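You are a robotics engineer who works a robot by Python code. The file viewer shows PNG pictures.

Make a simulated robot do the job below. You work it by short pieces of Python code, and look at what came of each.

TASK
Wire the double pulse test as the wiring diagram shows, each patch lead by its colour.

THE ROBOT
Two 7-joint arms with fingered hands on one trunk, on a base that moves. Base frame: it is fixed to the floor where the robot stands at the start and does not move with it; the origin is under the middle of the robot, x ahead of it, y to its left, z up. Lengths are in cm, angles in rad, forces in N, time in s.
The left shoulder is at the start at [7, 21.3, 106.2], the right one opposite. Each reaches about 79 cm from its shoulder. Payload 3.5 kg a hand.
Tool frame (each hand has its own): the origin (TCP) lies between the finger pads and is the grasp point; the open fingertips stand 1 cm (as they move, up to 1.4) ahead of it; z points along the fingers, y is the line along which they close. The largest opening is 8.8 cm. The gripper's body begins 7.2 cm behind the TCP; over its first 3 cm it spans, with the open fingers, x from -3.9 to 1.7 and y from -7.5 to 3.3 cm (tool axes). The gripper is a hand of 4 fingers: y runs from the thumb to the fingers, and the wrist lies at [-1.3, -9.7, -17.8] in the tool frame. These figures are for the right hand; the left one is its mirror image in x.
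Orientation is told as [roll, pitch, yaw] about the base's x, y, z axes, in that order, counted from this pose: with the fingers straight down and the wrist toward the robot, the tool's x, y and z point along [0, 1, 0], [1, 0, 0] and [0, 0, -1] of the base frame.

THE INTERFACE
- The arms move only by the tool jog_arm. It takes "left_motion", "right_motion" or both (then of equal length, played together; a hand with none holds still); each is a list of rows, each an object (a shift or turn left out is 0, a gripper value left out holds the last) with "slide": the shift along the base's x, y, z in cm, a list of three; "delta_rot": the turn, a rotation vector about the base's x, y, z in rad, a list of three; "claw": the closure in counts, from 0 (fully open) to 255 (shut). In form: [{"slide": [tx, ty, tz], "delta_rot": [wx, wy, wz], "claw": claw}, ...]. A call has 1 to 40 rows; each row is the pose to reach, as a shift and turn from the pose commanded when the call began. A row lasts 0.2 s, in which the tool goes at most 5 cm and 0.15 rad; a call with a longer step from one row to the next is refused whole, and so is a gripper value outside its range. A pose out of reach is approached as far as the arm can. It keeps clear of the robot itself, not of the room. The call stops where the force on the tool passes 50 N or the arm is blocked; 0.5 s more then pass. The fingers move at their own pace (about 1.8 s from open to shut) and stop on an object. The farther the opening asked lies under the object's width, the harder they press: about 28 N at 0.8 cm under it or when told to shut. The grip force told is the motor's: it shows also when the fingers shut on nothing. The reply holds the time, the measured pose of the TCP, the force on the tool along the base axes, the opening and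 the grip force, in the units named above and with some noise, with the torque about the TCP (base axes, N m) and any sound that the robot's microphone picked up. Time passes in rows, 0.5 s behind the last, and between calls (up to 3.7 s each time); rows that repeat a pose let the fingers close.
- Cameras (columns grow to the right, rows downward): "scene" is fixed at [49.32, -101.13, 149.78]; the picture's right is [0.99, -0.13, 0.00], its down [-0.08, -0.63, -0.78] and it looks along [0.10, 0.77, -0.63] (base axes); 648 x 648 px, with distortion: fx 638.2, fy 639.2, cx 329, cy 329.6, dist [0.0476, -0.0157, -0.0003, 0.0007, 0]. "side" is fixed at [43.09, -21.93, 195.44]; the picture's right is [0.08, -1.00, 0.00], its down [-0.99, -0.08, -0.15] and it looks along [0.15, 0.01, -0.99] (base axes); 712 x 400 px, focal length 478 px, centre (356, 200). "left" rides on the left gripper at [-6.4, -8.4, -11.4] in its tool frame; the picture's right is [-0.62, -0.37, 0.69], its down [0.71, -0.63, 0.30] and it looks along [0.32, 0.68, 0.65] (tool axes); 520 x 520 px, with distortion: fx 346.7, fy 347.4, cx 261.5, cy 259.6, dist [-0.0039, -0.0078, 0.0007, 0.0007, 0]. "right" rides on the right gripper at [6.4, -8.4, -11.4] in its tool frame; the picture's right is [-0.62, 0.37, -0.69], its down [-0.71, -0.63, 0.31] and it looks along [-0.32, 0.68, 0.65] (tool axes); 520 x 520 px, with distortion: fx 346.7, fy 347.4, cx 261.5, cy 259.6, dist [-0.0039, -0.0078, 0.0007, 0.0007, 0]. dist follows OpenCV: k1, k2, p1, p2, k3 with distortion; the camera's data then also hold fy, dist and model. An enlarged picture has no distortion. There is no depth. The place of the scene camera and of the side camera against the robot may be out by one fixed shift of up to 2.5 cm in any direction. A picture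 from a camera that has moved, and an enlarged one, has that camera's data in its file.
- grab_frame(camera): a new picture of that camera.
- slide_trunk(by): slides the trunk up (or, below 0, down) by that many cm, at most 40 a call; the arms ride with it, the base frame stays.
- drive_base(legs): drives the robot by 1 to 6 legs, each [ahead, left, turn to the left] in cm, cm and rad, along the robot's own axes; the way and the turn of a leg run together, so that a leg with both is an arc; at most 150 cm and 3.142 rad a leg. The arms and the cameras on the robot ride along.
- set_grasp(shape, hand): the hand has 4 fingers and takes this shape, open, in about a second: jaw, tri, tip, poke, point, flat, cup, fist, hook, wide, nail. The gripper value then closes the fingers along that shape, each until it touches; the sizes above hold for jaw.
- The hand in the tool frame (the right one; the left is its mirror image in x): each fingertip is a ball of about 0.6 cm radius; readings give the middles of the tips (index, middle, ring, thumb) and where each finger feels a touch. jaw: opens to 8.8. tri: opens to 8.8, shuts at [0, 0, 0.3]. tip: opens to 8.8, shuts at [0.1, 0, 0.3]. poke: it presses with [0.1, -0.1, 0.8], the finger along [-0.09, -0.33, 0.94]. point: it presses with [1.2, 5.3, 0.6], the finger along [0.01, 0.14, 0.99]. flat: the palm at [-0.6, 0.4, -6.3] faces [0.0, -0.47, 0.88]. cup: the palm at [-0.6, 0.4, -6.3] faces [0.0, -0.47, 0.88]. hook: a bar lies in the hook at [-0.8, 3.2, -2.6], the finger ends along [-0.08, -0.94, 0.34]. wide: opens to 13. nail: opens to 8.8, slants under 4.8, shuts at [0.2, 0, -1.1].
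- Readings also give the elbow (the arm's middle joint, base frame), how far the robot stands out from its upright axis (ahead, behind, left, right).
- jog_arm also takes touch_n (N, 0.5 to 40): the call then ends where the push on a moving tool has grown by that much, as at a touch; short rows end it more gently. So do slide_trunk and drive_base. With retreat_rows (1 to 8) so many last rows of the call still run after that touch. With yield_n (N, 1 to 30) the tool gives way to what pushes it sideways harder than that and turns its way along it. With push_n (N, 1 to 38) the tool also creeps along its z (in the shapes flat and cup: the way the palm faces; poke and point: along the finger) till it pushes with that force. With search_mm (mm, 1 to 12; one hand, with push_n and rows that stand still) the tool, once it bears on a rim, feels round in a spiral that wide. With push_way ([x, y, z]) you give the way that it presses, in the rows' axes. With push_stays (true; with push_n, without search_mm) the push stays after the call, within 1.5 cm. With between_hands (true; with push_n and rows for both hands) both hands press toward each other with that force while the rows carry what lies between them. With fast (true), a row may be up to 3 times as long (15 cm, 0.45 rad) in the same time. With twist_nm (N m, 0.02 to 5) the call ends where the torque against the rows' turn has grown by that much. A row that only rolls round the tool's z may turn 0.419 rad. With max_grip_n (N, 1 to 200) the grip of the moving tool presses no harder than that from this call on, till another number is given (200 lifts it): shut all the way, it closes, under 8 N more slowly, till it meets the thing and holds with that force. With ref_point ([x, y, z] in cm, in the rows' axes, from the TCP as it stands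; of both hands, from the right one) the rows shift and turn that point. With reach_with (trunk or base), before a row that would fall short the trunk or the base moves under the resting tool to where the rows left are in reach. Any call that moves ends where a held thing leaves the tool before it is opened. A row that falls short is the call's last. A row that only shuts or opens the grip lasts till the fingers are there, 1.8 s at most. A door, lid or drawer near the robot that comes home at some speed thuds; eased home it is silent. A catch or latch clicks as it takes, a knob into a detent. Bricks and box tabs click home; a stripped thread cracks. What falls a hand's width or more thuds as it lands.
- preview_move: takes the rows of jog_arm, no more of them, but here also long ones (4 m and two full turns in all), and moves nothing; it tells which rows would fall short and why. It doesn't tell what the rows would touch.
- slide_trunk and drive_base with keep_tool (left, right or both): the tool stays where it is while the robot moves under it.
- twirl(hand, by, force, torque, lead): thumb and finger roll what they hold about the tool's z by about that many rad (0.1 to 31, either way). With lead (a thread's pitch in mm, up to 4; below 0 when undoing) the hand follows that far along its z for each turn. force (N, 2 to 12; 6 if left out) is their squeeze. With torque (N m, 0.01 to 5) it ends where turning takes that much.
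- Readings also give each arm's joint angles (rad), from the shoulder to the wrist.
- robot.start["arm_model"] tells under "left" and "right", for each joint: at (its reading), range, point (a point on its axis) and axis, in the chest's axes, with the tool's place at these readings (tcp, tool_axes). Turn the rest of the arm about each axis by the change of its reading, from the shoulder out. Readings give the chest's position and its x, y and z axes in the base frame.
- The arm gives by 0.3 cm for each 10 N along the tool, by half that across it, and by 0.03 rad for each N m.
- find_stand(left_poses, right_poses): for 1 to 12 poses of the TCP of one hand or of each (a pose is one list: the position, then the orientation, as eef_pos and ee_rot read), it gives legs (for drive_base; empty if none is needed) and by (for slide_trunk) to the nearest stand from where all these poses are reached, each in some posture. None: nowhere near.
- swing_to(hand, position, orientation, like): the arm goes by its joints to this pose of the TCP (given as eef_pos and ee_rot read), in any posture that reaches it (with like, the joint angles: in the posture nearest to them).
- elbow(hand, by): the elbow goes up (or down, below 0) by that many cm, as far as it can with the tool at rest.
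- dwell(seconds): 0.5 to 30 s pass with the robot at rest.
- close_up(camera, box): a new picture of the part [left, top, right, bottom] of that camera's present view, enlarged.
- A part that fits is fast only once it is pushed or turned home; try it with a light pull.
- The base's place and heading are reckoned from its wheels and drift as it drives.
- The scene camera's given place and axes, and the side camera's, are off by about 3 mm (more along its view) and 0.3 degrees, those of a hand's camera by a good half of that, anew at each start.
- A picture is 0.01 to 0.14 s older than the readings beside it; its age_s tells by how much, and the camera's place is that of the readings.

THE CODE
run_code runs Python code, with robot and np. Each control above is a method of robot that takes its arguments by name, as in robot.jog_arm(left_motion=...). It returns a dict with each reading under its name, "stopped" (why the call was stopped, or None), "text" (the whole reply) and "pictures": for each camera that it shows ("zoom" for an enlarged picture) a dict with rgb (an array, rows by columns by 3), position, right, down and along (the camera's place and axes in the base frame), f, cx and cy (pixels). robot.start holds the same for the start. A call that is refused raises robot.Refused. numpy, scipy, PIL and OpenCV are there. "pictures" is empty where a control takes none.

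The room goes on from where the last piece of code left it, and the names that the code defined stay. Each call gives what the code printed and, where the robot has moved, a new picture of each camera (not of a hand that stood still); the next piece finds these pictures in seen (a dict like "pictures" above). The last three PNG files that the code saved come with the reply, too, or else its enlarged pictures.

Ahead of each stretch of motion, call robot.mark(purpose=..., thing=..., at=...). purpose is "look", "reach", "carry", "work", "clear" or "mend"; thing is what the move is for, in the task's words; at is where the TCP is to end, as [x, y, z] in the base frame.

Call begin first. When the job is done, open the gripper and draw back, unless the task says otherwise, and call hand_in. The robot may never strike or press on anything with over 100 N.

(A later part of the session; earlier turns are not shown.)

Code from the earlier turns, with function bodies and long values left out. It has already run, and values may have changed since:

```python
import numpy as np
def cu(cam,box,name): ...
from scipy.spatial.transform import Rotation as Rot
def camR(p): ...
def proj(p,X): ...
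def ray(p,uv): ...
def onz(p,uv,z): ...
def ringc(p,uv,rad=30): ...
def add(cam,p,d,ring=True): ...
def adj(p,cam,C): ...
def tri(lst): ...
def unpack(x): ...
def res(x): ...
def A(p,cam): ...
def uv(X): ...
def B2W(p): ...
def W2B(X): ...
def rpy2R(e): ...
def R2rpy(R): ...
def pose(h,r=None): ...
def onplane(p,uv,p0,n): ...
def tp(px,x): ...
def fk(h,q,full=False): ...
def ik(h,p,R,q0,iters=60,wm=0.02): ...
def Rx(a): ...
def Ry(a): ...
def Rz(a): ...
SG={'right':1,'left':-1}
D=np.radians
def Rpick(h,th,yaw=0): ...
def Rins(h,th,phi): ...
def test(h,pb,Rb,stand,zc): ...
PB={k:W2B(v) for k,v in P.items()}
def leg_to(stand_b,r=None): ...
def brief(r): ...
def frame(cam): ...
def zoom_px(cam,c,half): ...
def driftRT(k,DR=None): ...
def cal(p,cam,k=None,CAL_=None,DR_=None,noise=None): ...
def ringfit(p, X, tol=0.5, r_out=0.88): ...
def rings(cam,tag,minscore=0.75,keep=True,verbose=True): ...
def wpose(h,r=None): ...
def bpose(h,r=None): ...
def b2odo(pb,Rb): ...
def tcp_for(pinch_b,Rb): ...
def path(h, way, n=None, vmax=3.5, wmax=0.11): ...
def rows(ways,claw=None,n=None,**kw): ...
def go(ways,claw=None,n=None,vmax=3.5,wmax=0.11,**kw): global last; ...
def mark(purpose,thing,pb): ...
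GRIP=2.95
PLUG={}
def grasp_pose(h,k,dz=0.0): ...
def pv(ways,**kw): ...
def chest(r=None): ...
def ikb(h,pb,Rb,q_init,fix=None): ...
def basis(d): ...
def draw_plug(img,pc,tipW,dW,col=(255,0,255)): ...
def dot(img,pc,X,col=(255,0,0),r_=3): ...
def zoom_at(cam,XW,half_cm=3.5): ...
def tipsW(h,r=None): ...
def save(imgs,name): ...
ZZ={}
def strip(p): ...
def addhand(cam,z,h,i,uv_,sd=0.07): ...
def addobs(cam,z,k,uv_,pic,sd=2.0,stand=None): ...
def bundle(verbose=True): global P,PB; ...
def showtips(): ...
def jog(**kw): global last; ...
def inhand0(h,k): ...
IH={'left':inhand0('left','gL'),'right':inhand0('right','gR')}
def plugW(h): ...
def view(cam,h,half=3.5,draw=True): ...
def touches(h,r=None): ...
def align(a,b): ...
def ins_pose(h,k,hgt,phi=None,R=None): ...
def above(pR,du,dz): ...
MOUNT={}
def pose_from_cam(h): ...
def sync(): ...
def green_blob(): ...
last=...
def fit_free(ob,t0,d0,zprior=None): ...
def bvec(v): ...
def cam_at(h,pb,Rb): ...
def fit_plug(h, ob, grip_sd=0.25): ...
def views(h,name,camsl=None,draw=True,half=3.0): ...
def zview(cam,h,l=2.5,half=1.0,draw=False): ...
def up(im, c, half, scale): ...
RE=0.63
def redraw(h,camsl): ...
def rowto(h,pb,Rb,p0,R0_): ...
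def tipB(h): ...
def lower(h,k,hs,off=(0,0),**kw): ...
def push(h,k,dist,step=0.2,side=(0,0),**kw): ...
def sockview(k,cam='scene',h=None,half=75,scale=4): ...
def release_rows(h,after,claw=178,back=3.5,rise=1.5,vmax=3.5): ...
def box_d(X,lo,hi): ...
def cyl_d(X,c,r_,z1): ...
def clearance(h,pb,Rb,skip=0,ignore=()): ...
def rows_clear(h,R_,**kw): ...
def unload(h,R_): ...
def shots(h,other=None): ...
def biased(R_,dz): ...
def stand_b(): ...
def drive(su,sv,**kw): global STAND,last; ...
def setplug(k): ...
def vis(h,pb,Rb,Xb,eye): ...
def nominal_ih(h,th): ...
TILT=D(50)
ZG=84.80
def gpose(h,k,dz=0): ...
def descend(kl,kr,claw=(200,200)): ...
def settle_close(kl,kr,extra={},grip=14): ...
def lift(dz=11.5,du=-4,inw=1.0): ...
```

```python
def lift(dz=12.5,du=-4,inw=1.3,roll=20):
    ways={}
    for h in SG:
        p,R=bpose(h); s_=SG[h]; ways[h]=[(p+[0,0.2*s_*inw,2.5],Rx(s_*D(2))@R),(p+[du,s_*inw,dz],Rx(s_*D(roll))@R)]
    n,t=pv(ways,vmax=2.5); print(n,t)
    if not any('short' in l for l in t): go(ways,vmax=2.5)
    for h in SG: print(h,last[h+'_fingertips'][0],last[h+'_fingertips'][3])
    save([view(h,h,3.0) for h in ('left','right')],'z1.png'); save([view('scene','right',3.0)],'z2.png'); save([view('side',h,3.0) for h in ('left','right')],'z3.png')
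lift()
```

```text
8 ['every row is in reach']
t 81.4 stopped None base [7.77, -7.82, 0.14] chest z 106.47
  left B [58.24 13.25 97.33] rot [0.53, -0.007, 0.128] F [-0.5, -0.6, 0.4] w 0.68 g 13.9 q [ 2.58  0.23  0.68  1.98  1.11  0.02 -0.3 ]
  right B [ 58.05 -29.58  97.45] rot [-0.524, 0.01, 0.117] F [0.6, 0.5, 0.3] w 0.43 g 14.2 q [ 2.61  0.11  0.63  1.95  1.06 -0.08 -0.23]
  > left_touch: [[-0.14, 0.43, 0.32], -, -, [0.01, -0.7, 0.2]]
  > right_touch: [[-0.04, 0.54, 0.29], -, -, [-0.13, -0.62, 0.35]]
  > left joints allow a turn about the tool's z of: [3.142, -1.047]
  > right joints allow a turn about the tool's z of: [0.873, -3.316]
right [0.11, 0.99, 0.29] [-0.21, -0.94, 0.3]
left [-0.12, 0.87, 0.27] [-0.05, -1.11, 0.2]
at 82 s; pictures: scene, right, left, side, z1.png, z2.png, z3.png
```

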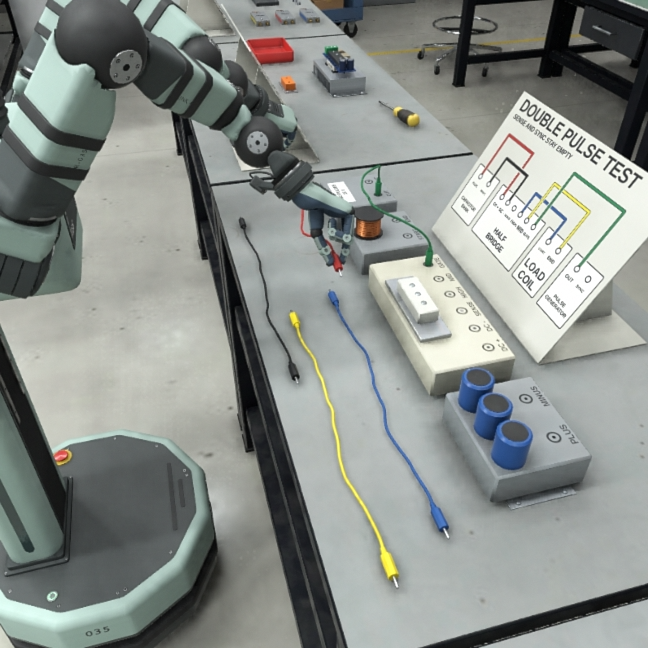

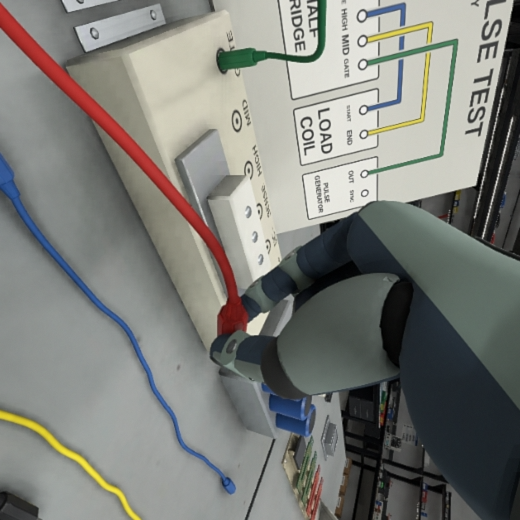

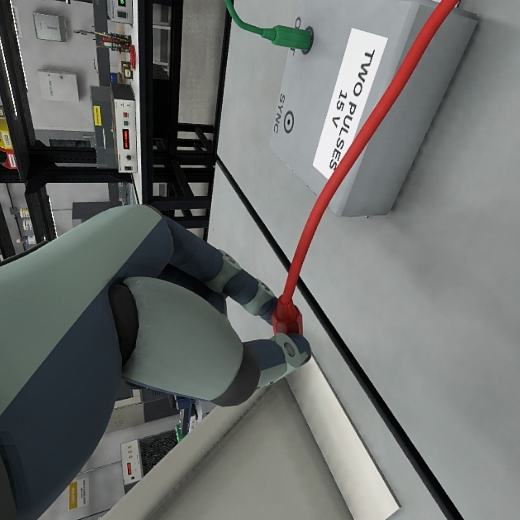

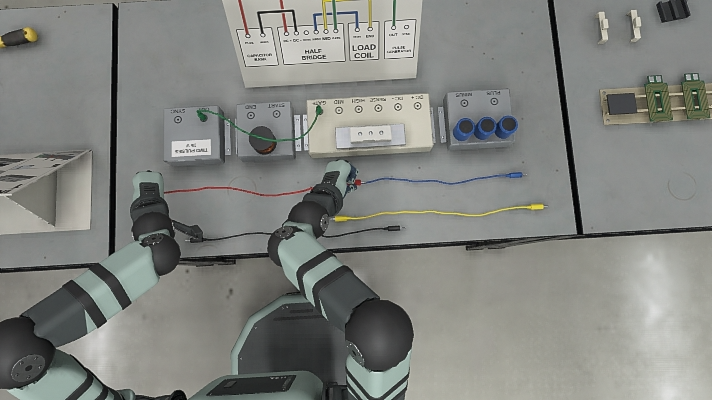

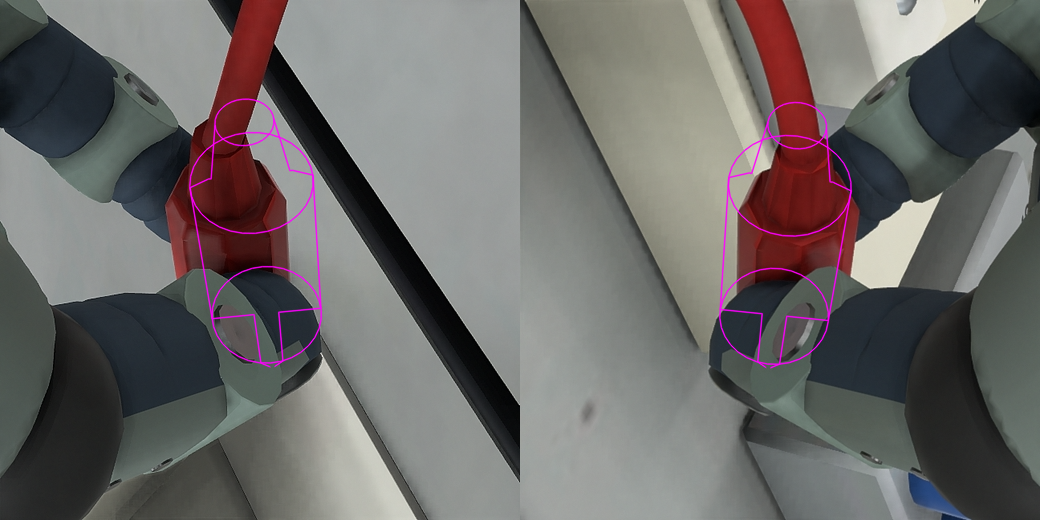

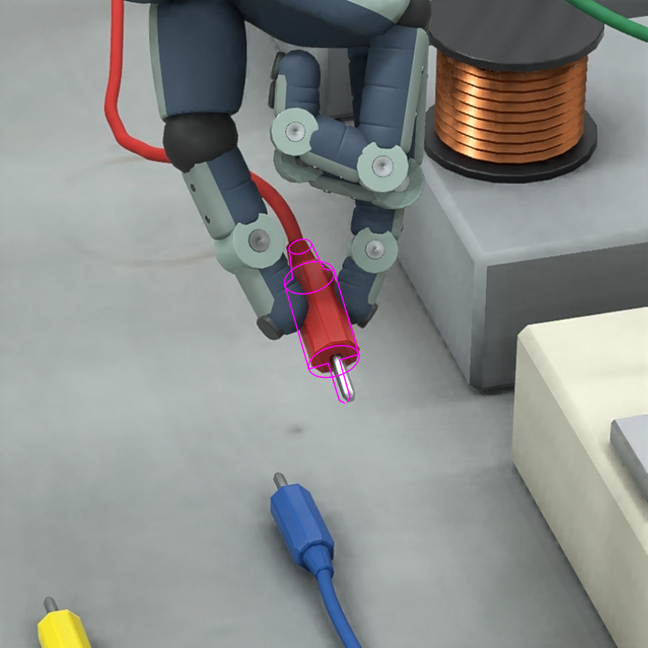

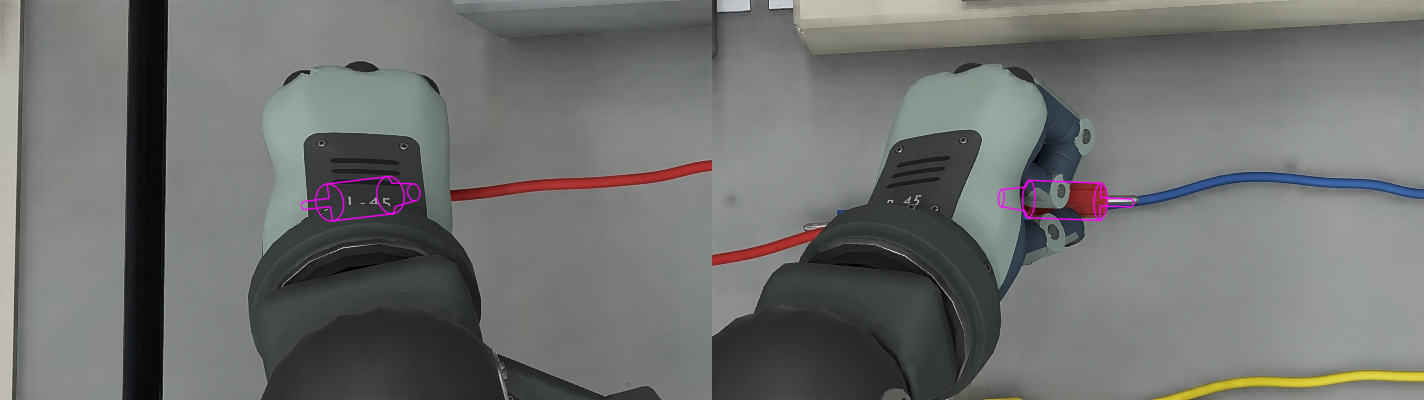

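```python
MS={h:[MOUNT[h]] for h in SG}
def mount_sample():
    for h in SG:
        f=frame(h); p,R=pose(h); m=((f['position']-p)@R,camR(f)@R); print(h,np.round(m[0],2),end=' ')
        if np.linalg.norm(m[0]-np.array([6.4*SG[h],-8.4,-11.4]))<0.2: MS[h].append(m)
        MOUNT[h]=(np.mean([x[0] for x in MS[h]]+[np.array([6.4*SG[h],-8.4,-11.4])]*3,0),Rot.from_matrix([x[1] for x in MS[h]]).mean().as_matrix())
    print()
mount_sample()
for su,sv in ((10,-55),(12,-55),(14,-55),(12,-59),(14,-59)):
    s=f'{su},{sv}'
    for h,k,phi in (('left','DCp',75),('right','PLUS',105),('left','DCm',75),('right','MINUS',105)):
        pb,Rb=ins_pose(h,k,-1.5,phi); q,e,m,el=test(h,pb,Rb,(su,sv),106.3); s+=f' | {k} e{e:.1f} m{m:.2f} q4 {q[3]:.2f}'
    print(s)
```

```text
right [  6.36  -8.61 -11.55] left [ -6.22  -8.28 -11.63] 
10,-55 | DCp e0.0 m0.87 q4 1.45 | PLUS e0.0 m0.54 q4 0.80 | DCm e0.0 m0.92 q4 1.45 | MINUS e0.0 m0.40 q4 0.83
12,-55 | DCp e0.0 m0.90 q4 1.56 | PLUS e0.0 m0.53 q4 1.01 | DCm e0.0 m0.88 q4 1.56 | MINUS e0.0 m0.40 q4 1.03
14,-55 | DCp e0.0 m0.85 q4 1.67 | PLUS e0.0 m0.52 q4 1.18 | DCm e0.0 m0.85 q4 1.67 | MINUS e0.0 m0.40 q4 1.20
12,-59 | DCp e0.0 m0.88 q4 1.56 | PLUS e0.0 m0.45 q4 1.03 | DCm e0.0 m0.87 q4 1.54 | MINUS e0.0 m0.34 q4 1.01
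14,-59 | DCp e0.0 m0.85 q4 1.67 | PLUS e0.0 m0.45 q4 1.20 | DCm e0.0 m0.83 q4 1.65 | MINUS e0.0 m0.35 q4 1.18
at 82 s; pictures: none, as the robot has not moved
```

```python
for h in SG: MOUNT[h]=(np.array([6.42*SG[h],-8.38,-11.4]),MOUNT[h][1])
drive(11.8,-55)
sync()
rings('right','8'); rings('left','8')
for h in SG: print(h,last[h+'_fingertips'][0],last[h+'_fingertips'][3])
save([view(h,h,3.0) for h in ('left','right')],'z1.png'); save([view('scene','left',3.0),view('scene','right',3.0)],'z2.png'); save([view('side',h,3.0) for h in ('left','right')],'z3.png')
```

```text
leg [  4.981 -46.398   0.   ]
t 85.2 stopped None base [19.18, -53.72, 0.147] chest z 106.5
  left B [ 62.89 -33.    97.35] rot [0.528, -0.006, 0.128] F [0.2, -0.3, 0.3] w 0.68 g 13.7 q [ 2.58  0.23  0.68  1.98  1.11  0.02 -0.3 ]
  right B [ 62.59 -75.85  97.63] rot [-0.525, 0.01, 0.117] F [-0.5, 0.7, 0.6] w 0.43 g 13.9 q [ 2.61  0.11  0.63  1.95  1.06 -0.08 -0.23]
  > left_touch: [[-0.05, 0.41, 0.38], -, -, [0.02, -0.65, 0.23]]
  > right_touch: [[0.01, 0.58, 0.32], -, -, [-0.22, -0.6, 0.25]]
stand (array([ 11.7107479, -55.6447864]), np.float64(0.0051661476545061535))
right settled by [ 0.04 -0.08 -0.18]
left settled by [ 0.15 -0.1   0.19]
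right 
left SYNC [-0.13  0.48] 0.91; MID [-0.21  0.22] 0.92; HIGH [-0.23  0.21] 0.92; SENSE [-0.23  0.21] 0.92; DCm [-0.25  0.21] 0.93
right [0.11, 0.99, 0.29] [-0.21, -0.94, 0.3]
left [-0.12, 0.87, 0.27] [-0.05, -1.11, 0.2]
at 86 s; pictures: scene, right, left, side, z1.png, z2.png, z3.png
```

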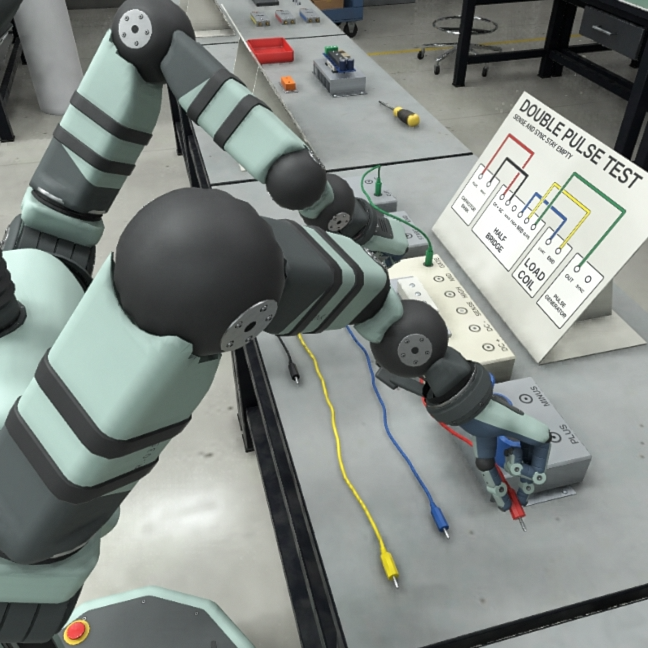

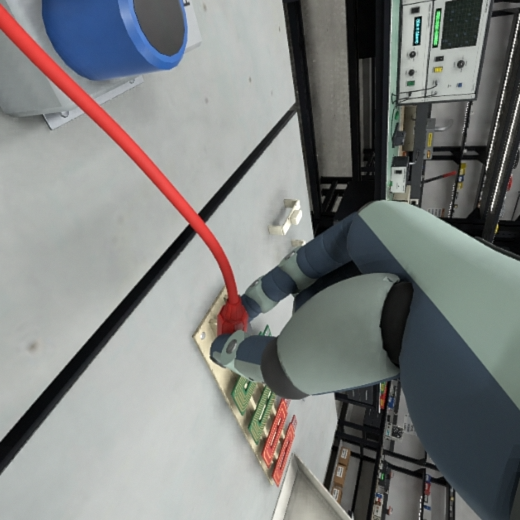

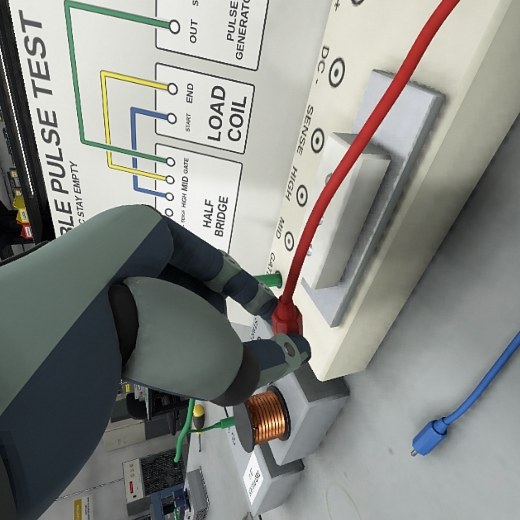

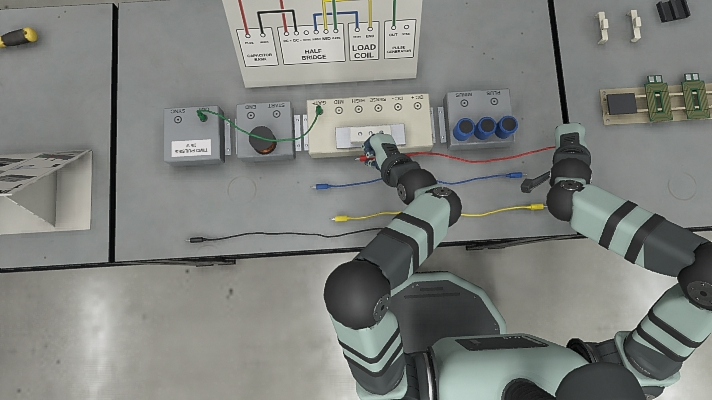

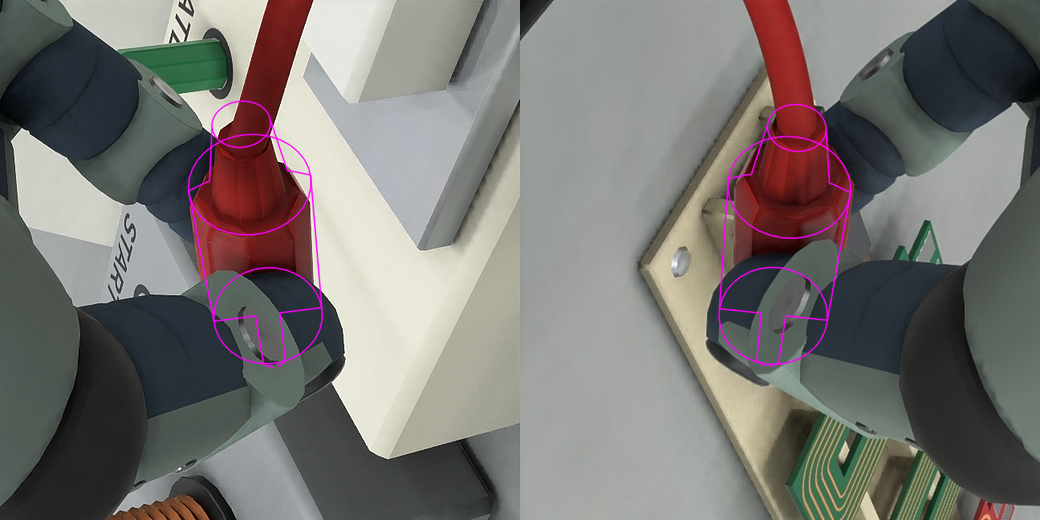

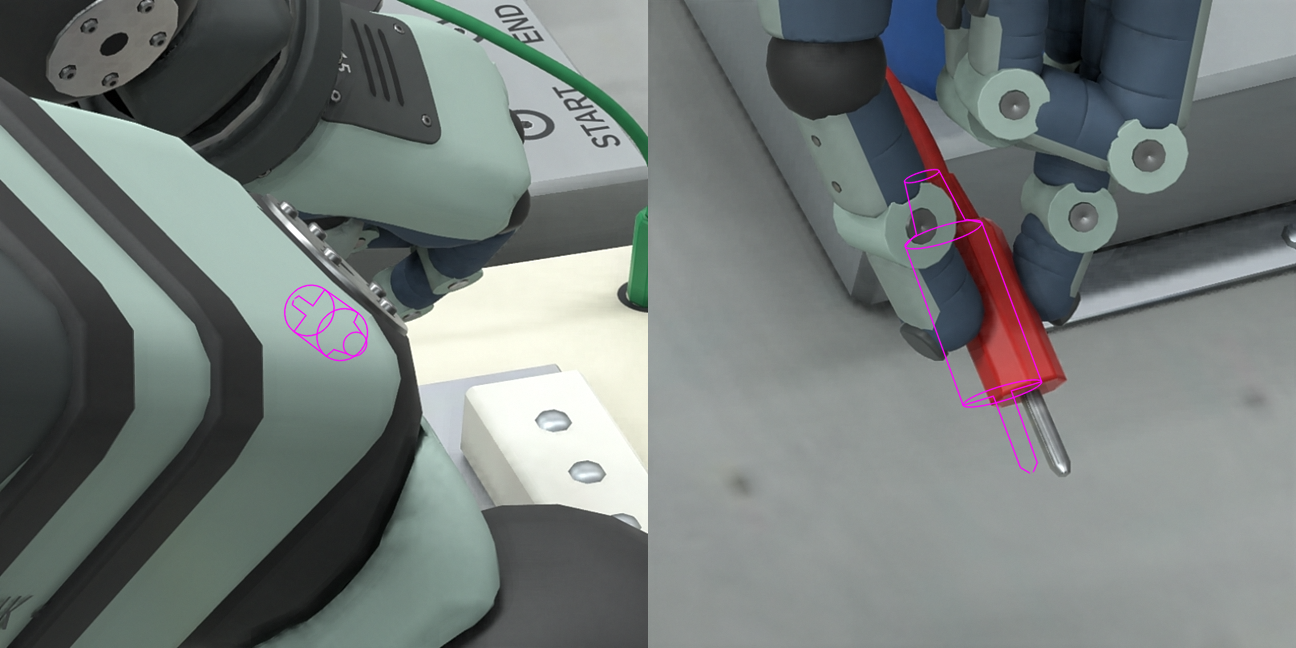

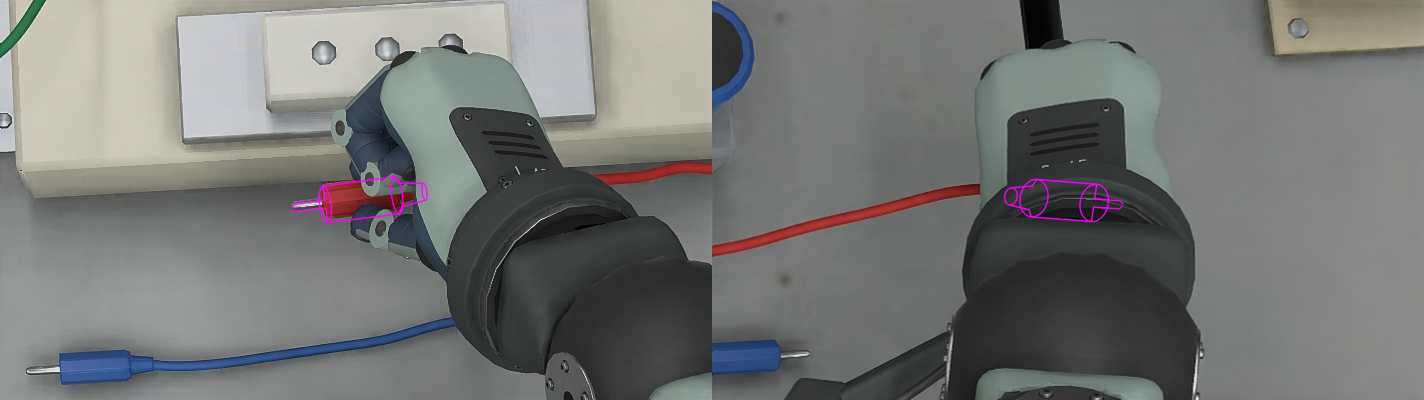

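```python
z=ZZ['scene','right']; addhand('scene',z,'right',3,(299,316),0.1); addhand('scene',z,'right',0,(399,290),0.1)
import time; t_=time.time(); bundle(); print(time.time()-t_)
IH['left']=(np.array([1.68,-0.2,2.58]),IH['left'][1]); IH['right']=(np.array([-1.83,-0.02,2.62]),IH['right'][1])
fit_plug('right',[('scene',z,0.15,(414,468),2),('scene',z,1.3,(381,393),3),('right',ZZ['right','right'],5.0,(276,127),3)])
def approach(kl,kr,phl,phr,hl=2.0,hr=1.2,lean=25,zmid=14,dumid=-6,spread=3.5):
    a=ins_pose('left',kl,hl,phl); b=ins_pose('right',kr,hr,phr); ways={}
    for h,(p,R) in (('left',a),('right',b)):
        pb,Rb=bpose(h); s_=SG[h]; Rm=Ry(D(lean))@Rins(h,TILT+D(15),D(90))
        ways[h]=[(np.array([p[0]+dumid,p[1]-s_*spread,PB[kl][2]+3+zmid]),Rm),(p+[0,0,4],R),(p,R)]
    m=rows(ways,None,vmax=3,wmax=0.10)
    print(len(m['left_motion']),[l for l in robot.preview_move(**m)['text'].split('\n') if 'fingertips' not in l])
    for h in SG: print(h,min(rows_clear(h,m[h+'_motion'])))
    return m
m=approach('DCp','PLUS',75,105)
```

```text
cost 32.0 n 123 drift [ 0.4903  0.1231 -0.001 ] z sock 89.02 z plug 84.58 hand res [-0.1 -1.6 -0.1 -0.6  0.6 -0.2  0.3 -1.1  1.2 -0.3 -0.3  0.1 -0.1  0.8
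  0.2  0.5  0.3 -0.3 -0.2 -1.2]
  right [ 7.160e-02 -3.130e-02  4.513e-01 -1.300e-03 -3.000e-03 -2.000e-04]
  left [ 0.1824 -0.0523  0.1491 -0.0025 -0.0015  0.0028]
6.974950075149536
right tip [-1.96  0.04  2.53] d [-0.681  0.036  0.731] l 2.93 sd [0.29 0.16 0.18 0.01 0.08] res [-0.4 -1.   0.8  1.5  0.1  0.   0.6 -0.6  0.6  0.   0.2  0.1]
   tipB [ 63.04 -78.9   96.25] dB [ 0.007 -0.957 -0.291]
25 ['every row is in reach']
right (3.08, 'caps', 6)
left (4.26, 'bridge', 1)
at 86 s; pictures: scene, side
```

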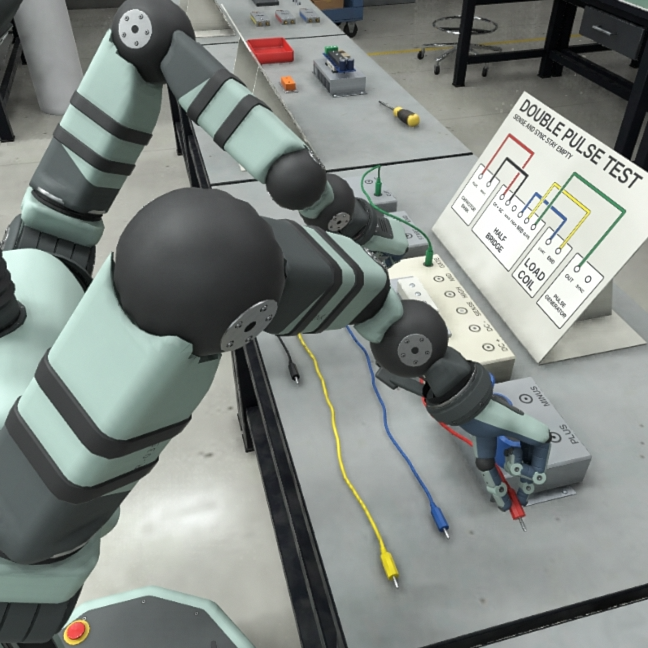

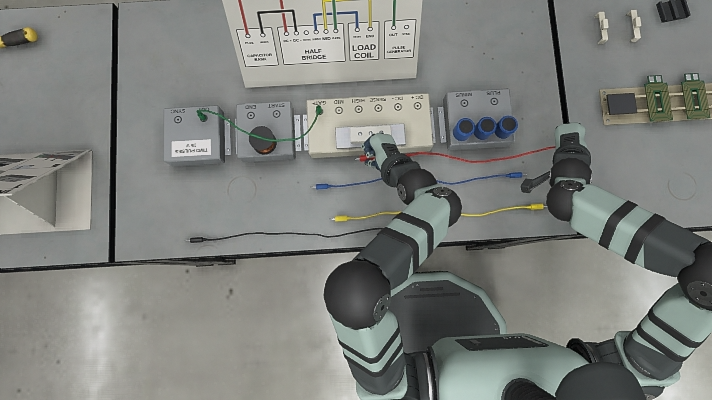

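```python
m=approach('DCp','PLUS',75,105,zmid=17,dumid=-9)
jog(**m)
def look3():
    sync()
    for h in SG: print(h,last[h+'_fingertips'][0],last[h+'_fingertips'][3])
    save([view(h,h,3.0) for h in ('left','right')],'z1.png'); save([view('scene','left',3.0),view('scene','right',3.0)],'z2.png'); save([view('side',h,3.0) for h in ('left','right')],'z3.png')
look3()
```

```text
25 ['every row is in reach']
right (3.08, 'caps', 6)
left (4.26, 'bridge', 1)
t 91.3 stopped None base [19.18, -53.73, 0.147] chest z 106.35
  left B [ 76.56 -45.42  93.91] rot [-0.694, 0.001, 0.41] F [0.2, 0.5, 0.1] w 0.68 g 14.2 q [ 2.01  0.62  1.06  1.57  0.53  0.13 -0.06]
  right B [ 76.86 -63.95  93.45] rot [0.747, 0.035, 0.4] F [0.0, 0.3, -0.5] w 0.34 g 13.9 q [ 1.87  0.53  1.07  1.13  0.33 -0.56 -0.48]
  > left_touch: [[-0.18, 0.41, 0.26], -, -, [0.0, -0.65, 0.17]]
  > right_touch: [[-0.01, 0.59, 0.41], -, -, [-0.29, -0.6, 0.33]]
  > left joints allow a turn about the tool's z of: [1.92, -1.222]
  > right joints allow a turn about the tool's z of: [1.222, -0.873]
right settled by [-0.12 -0.01 -0.12]
left settled by [0.05 0.11 0.17]
right [0.19, 0.93, 0.36] [-0.27, -0.94, 0.26]
left [-0.12, 0.87, 0.27] [0.07, -1.02, 0.23]
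at 92 s; pictures: scene, right, left, side, z1.png, z2.png, z3.png
```

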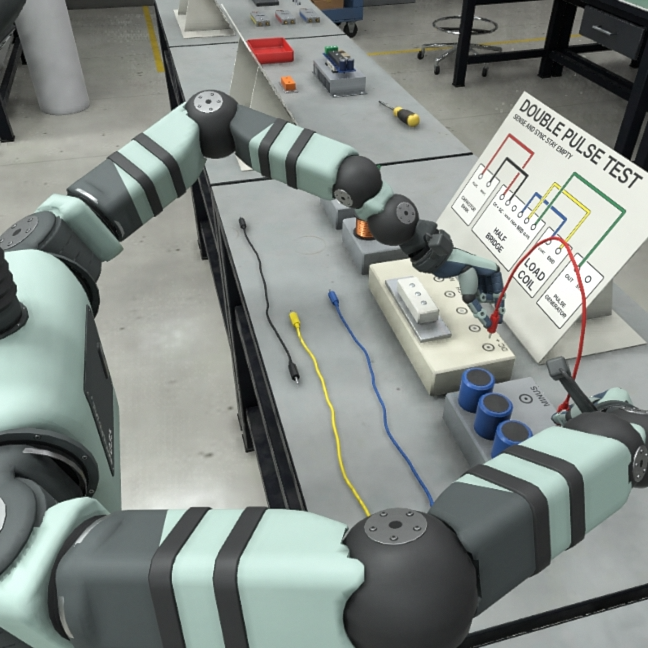

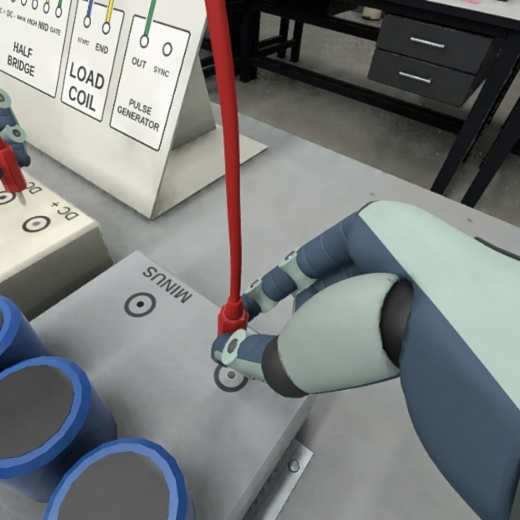

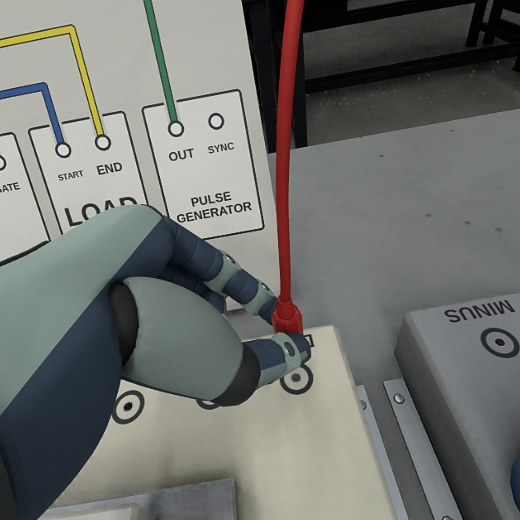

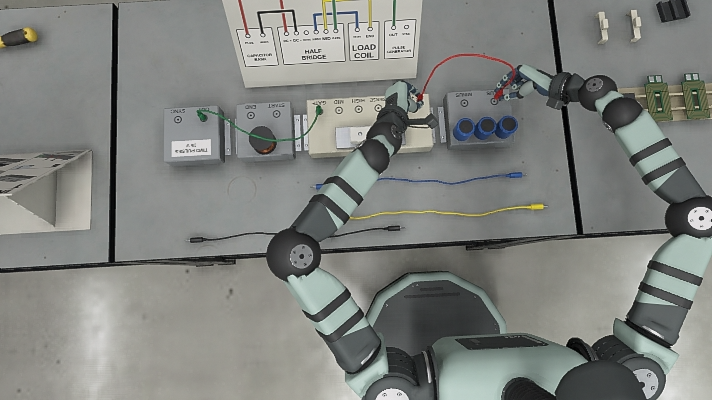

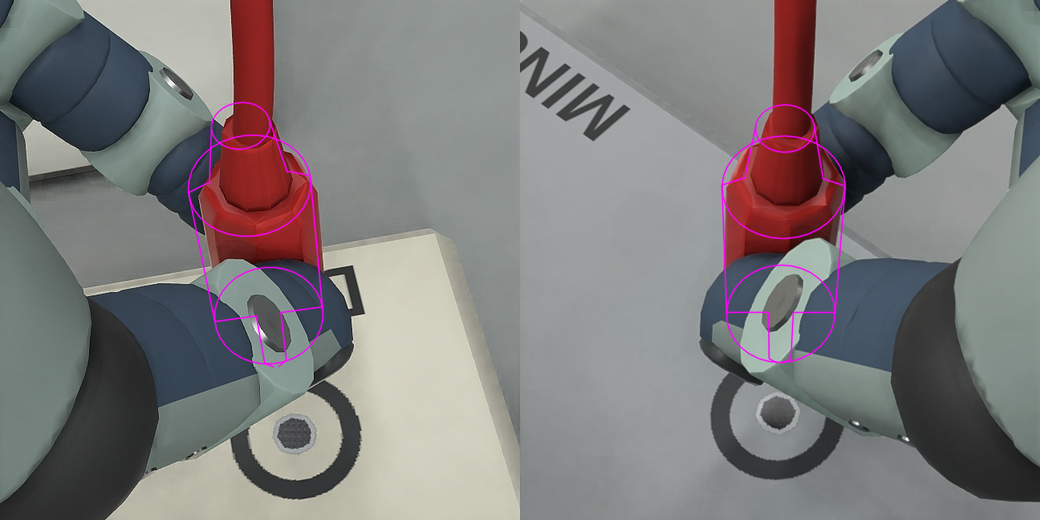

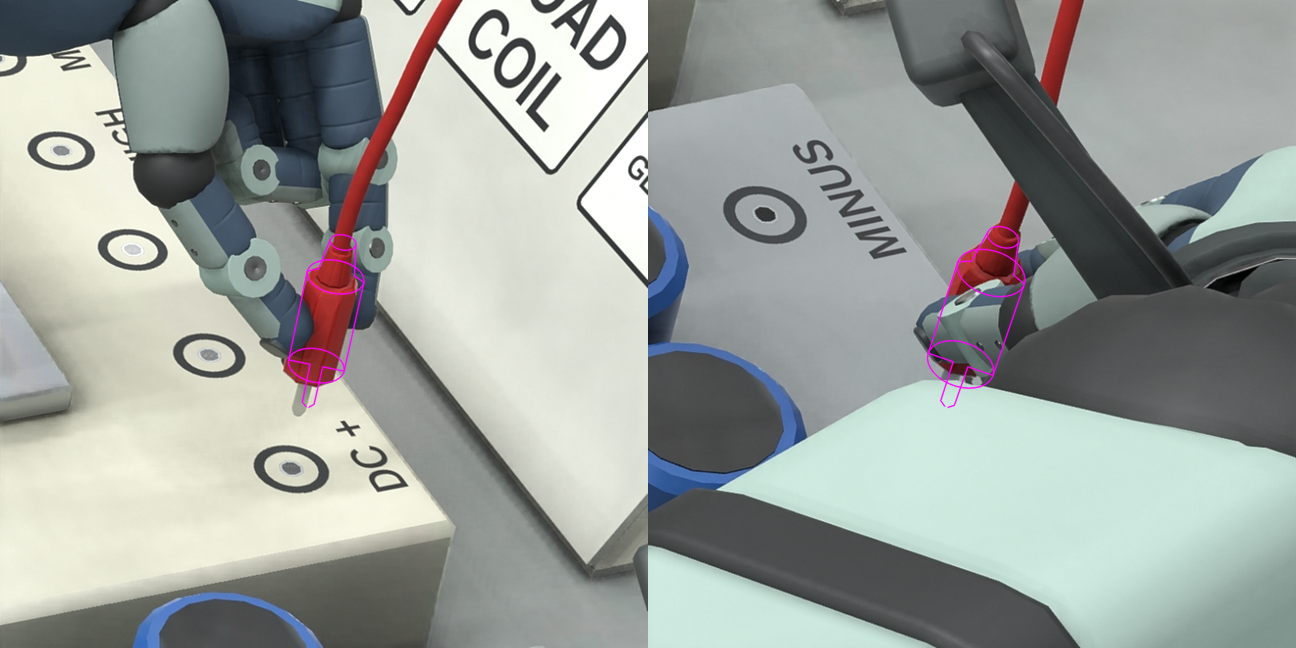

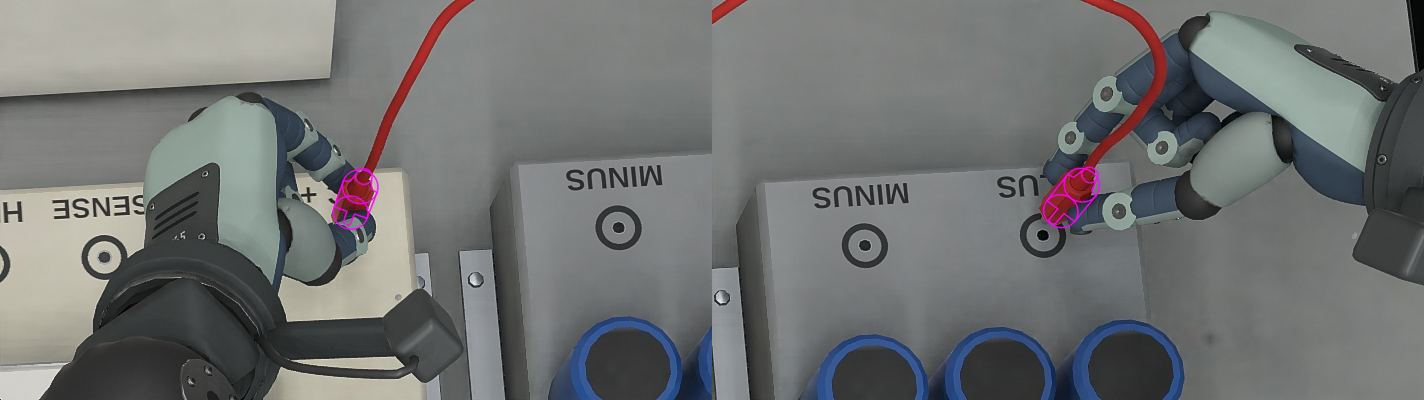

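```python
rings('right','9'); rings('left','9'); bundle()
def shots(h,other=True):
    t,d=plugW(h); o='left' if h=='right' else 'right'; ims=[zview(h,h,3.8,1.2)]
    if other:
        pc=cal(frame(o),o); px=proj(pc,t-1.5*d)
        if (t-pc['position'])@pc['along']>0 and px.min()>-10 and px.max()<530: ims.append(zview(o,h,2.0,2.8))
    save(ims,'z1.png')
    im=zview('scene',h,2.5); c=proj(cal(ZZ['scene',h],'scene'),t-2.3*d); save([up(im,c,105,4)],'z2.png')
    im=zview('side',h,4); c=proj(cal(ZZ['side',h],'side'),t-3*d); save([up(im,c,50,6)],'z3.png')
shots('left')
```

```text
right DCp [-0.01 -0.17] 0.93; MINUS [-0.04 -0.13] 0.91
left SENSE [ 0.06 -0.13] 0.82; DCp [ 0.04 -0.16] 0.76
cost 35.5 n 127 drift [0.5106 0.0893 0.0007] z sock 89.04 z plug 84.59 hand res [-0.2 -1.4 -0.2 -0.4  0.6 -0.1  0.5 -0.9  1.3 -0.3 -0.2  0.2 -0.1  1.
  0.2  0.6  0.5 -0.8 -0.1 -1.7]
  right [ 7.950e-02 -5.080e-02  4.396e-01 -1.200e-03 -3.000e-03 -3.000e-04]
  left [ 0.1566 -0.0506  0.1483 -0.003  -0.0015  0.0026]
at 92 s; pictures: z1.png, z2.png, z3.png
```

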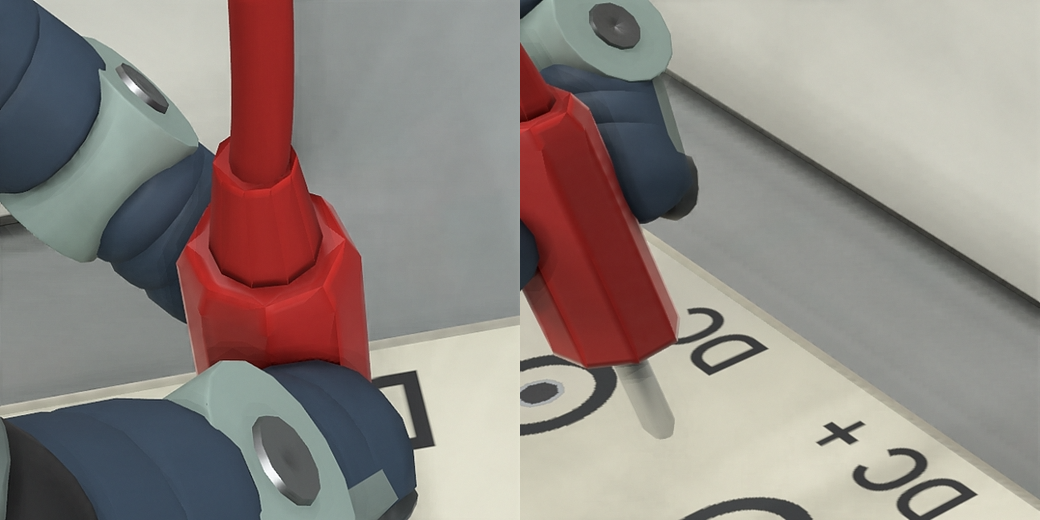

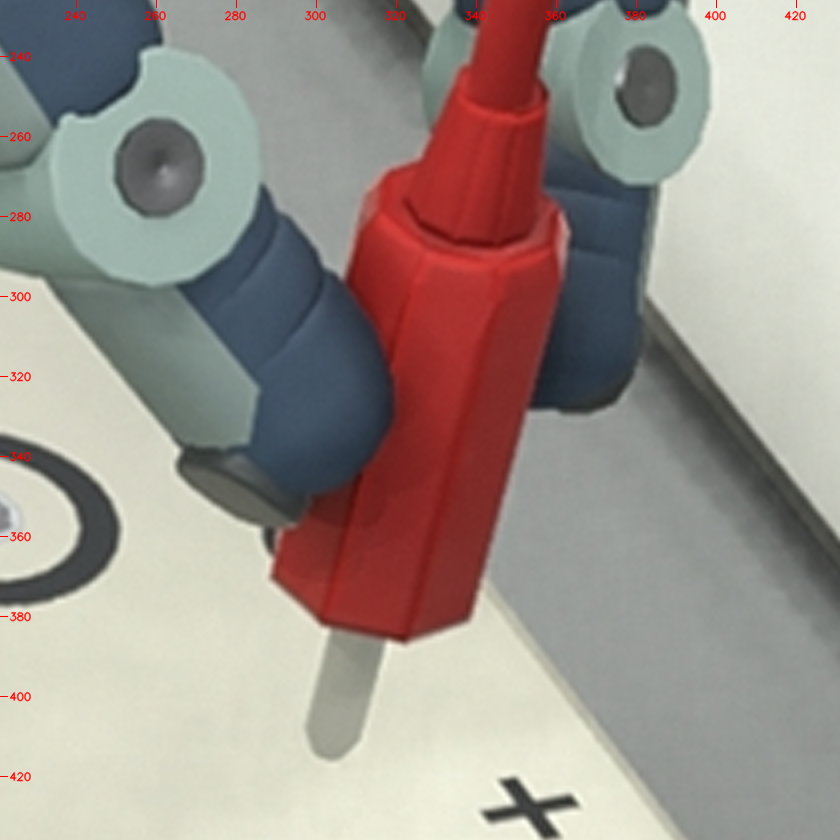

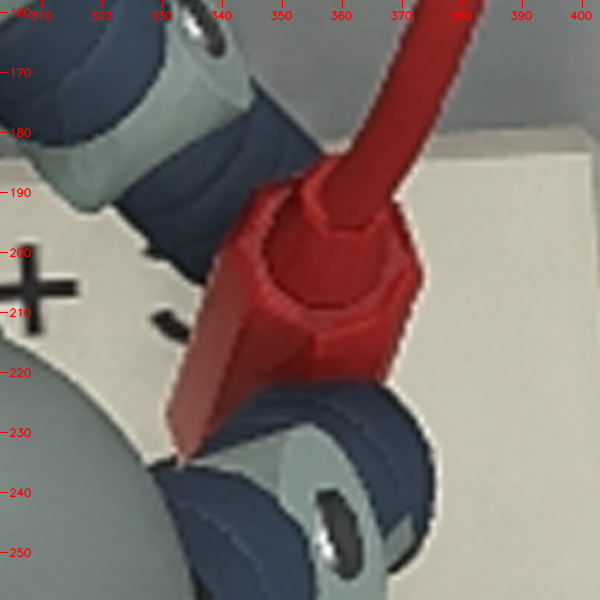

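```python
def E(cam,h,pts,sd): return [(cam,ZZ[cam,h],('e',RE),p,sd) for p in pts]
def AX(cam,h,pts,sd): return [(cam,ZZ[cam,h],('e',0),p,sd) for p in pts]
def PT(cam,h,l,p,sd): return [(cam,ZZ[cam,h],l,p,sd)]
h='left'
fit_plug(h,PT('left',h,5,(258,162),10)+E('left',h,[(177,265),(194,370),(362,260),(370,375)],10)
 +PT('right',h,.17,(138,423),8)+AX('right',h,[(113,370)],8)+E('right',h,[(72,112),(158,315),(33,352)],8)
 +PT('scene',h,.17,(304.3,409.5),1)+AX('scene',h,[(310.5,385)],.7)+PT('scene',h,5,(347.5,247.5),1.2)+E('scene',h,[(308,295),(289.5,370),(362,293),(338.5,381)],1)
 +PT('side',h,5,(360.5,189),1)+E('side',h,[(340,200),(331,227),(373,206),(367,221)],1))
print(np.round(PB['DCp'],2)); save(redraw(h,('left','right','scene')),'z3.png')
tb,db=tipB(h)
if np.linalg.norm((tb-PB['DCp'])[:2])<0.8:
    mark('work','red patch lead',ins_pose(h,'DCp',-1.3)[0])
    lower(h,'DCp',[0.5,0.3,0.1,-0.1,-0.3,-0.5],touch_n=3.5)
    save(sockview('DCp',h=h),'z1.png'); save([zview('right',h,1.0,2.8,True)],'z2.png')
```

```text
left tip [ 1.83 -0.38  2.74] d [ 0.646 -0.053  0.761] l 3.11 sd [0.03 0.03 0.02 0.01 0.01] res [-1.1  0.5 -0.5 -0.1  0.8  0.4 -0.7 -0.5  0.2  0.2  0.2 -0.1  0.1 -0.8
 -0.6 -0.1  0.9 -0.9 -1.8 -1.6 -1.1 -0.2  0.1 -0.5  0.6  0.  -1.1 -1.
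 -1.   0.8  0.9  0.1  0.2]
   tipB [ 76.85 -45.69  90.8 ] dB [-0.054 -0.005 -0.999]
[ 77.   -45.71  89.04]
t 93.5 stopped None base [19.18, -53.73, 0.147] chest z 106.36
  left B [ 76.45 -45.3   91.84] rot [-0.706, -0.053, 0.409] F [-0.4, 0.0, 2.1] w 0.66 g 13.9 q [ 1.96  0.64  1.03  1.61  0.44  0.22 -0.1 ]
  right B [ 76.77 -63.88  93.5 ] rot [0.747, 0.035, 0.4] F [0.6, 0.8, -0.1] w 0.34 g 13.7 q [ 1.87  0.52  1.07  1.13  0.33 -0.56 -0.48]
  > left_touch: [[-0.08, 0.5, 0.24], -, -, [-0.07, -0.65, 0.21]]
  > right_touch: [[-0.02, 0.62, 0.37], -, -, [-0.27, -0.58, 0.24]]
  > left joints allow a turn about the tool's z of: [1.92, -1.222]
tip - socket [-0.14  0.05 -0.48] d [ 0.    -0.002 -1.   ] [-0.12, 0.87, 0.27] [-0.1, -1.0, 0.21]
at 94 s; pictures: scene, left, side, z3.png, z1.png, z2.png
```

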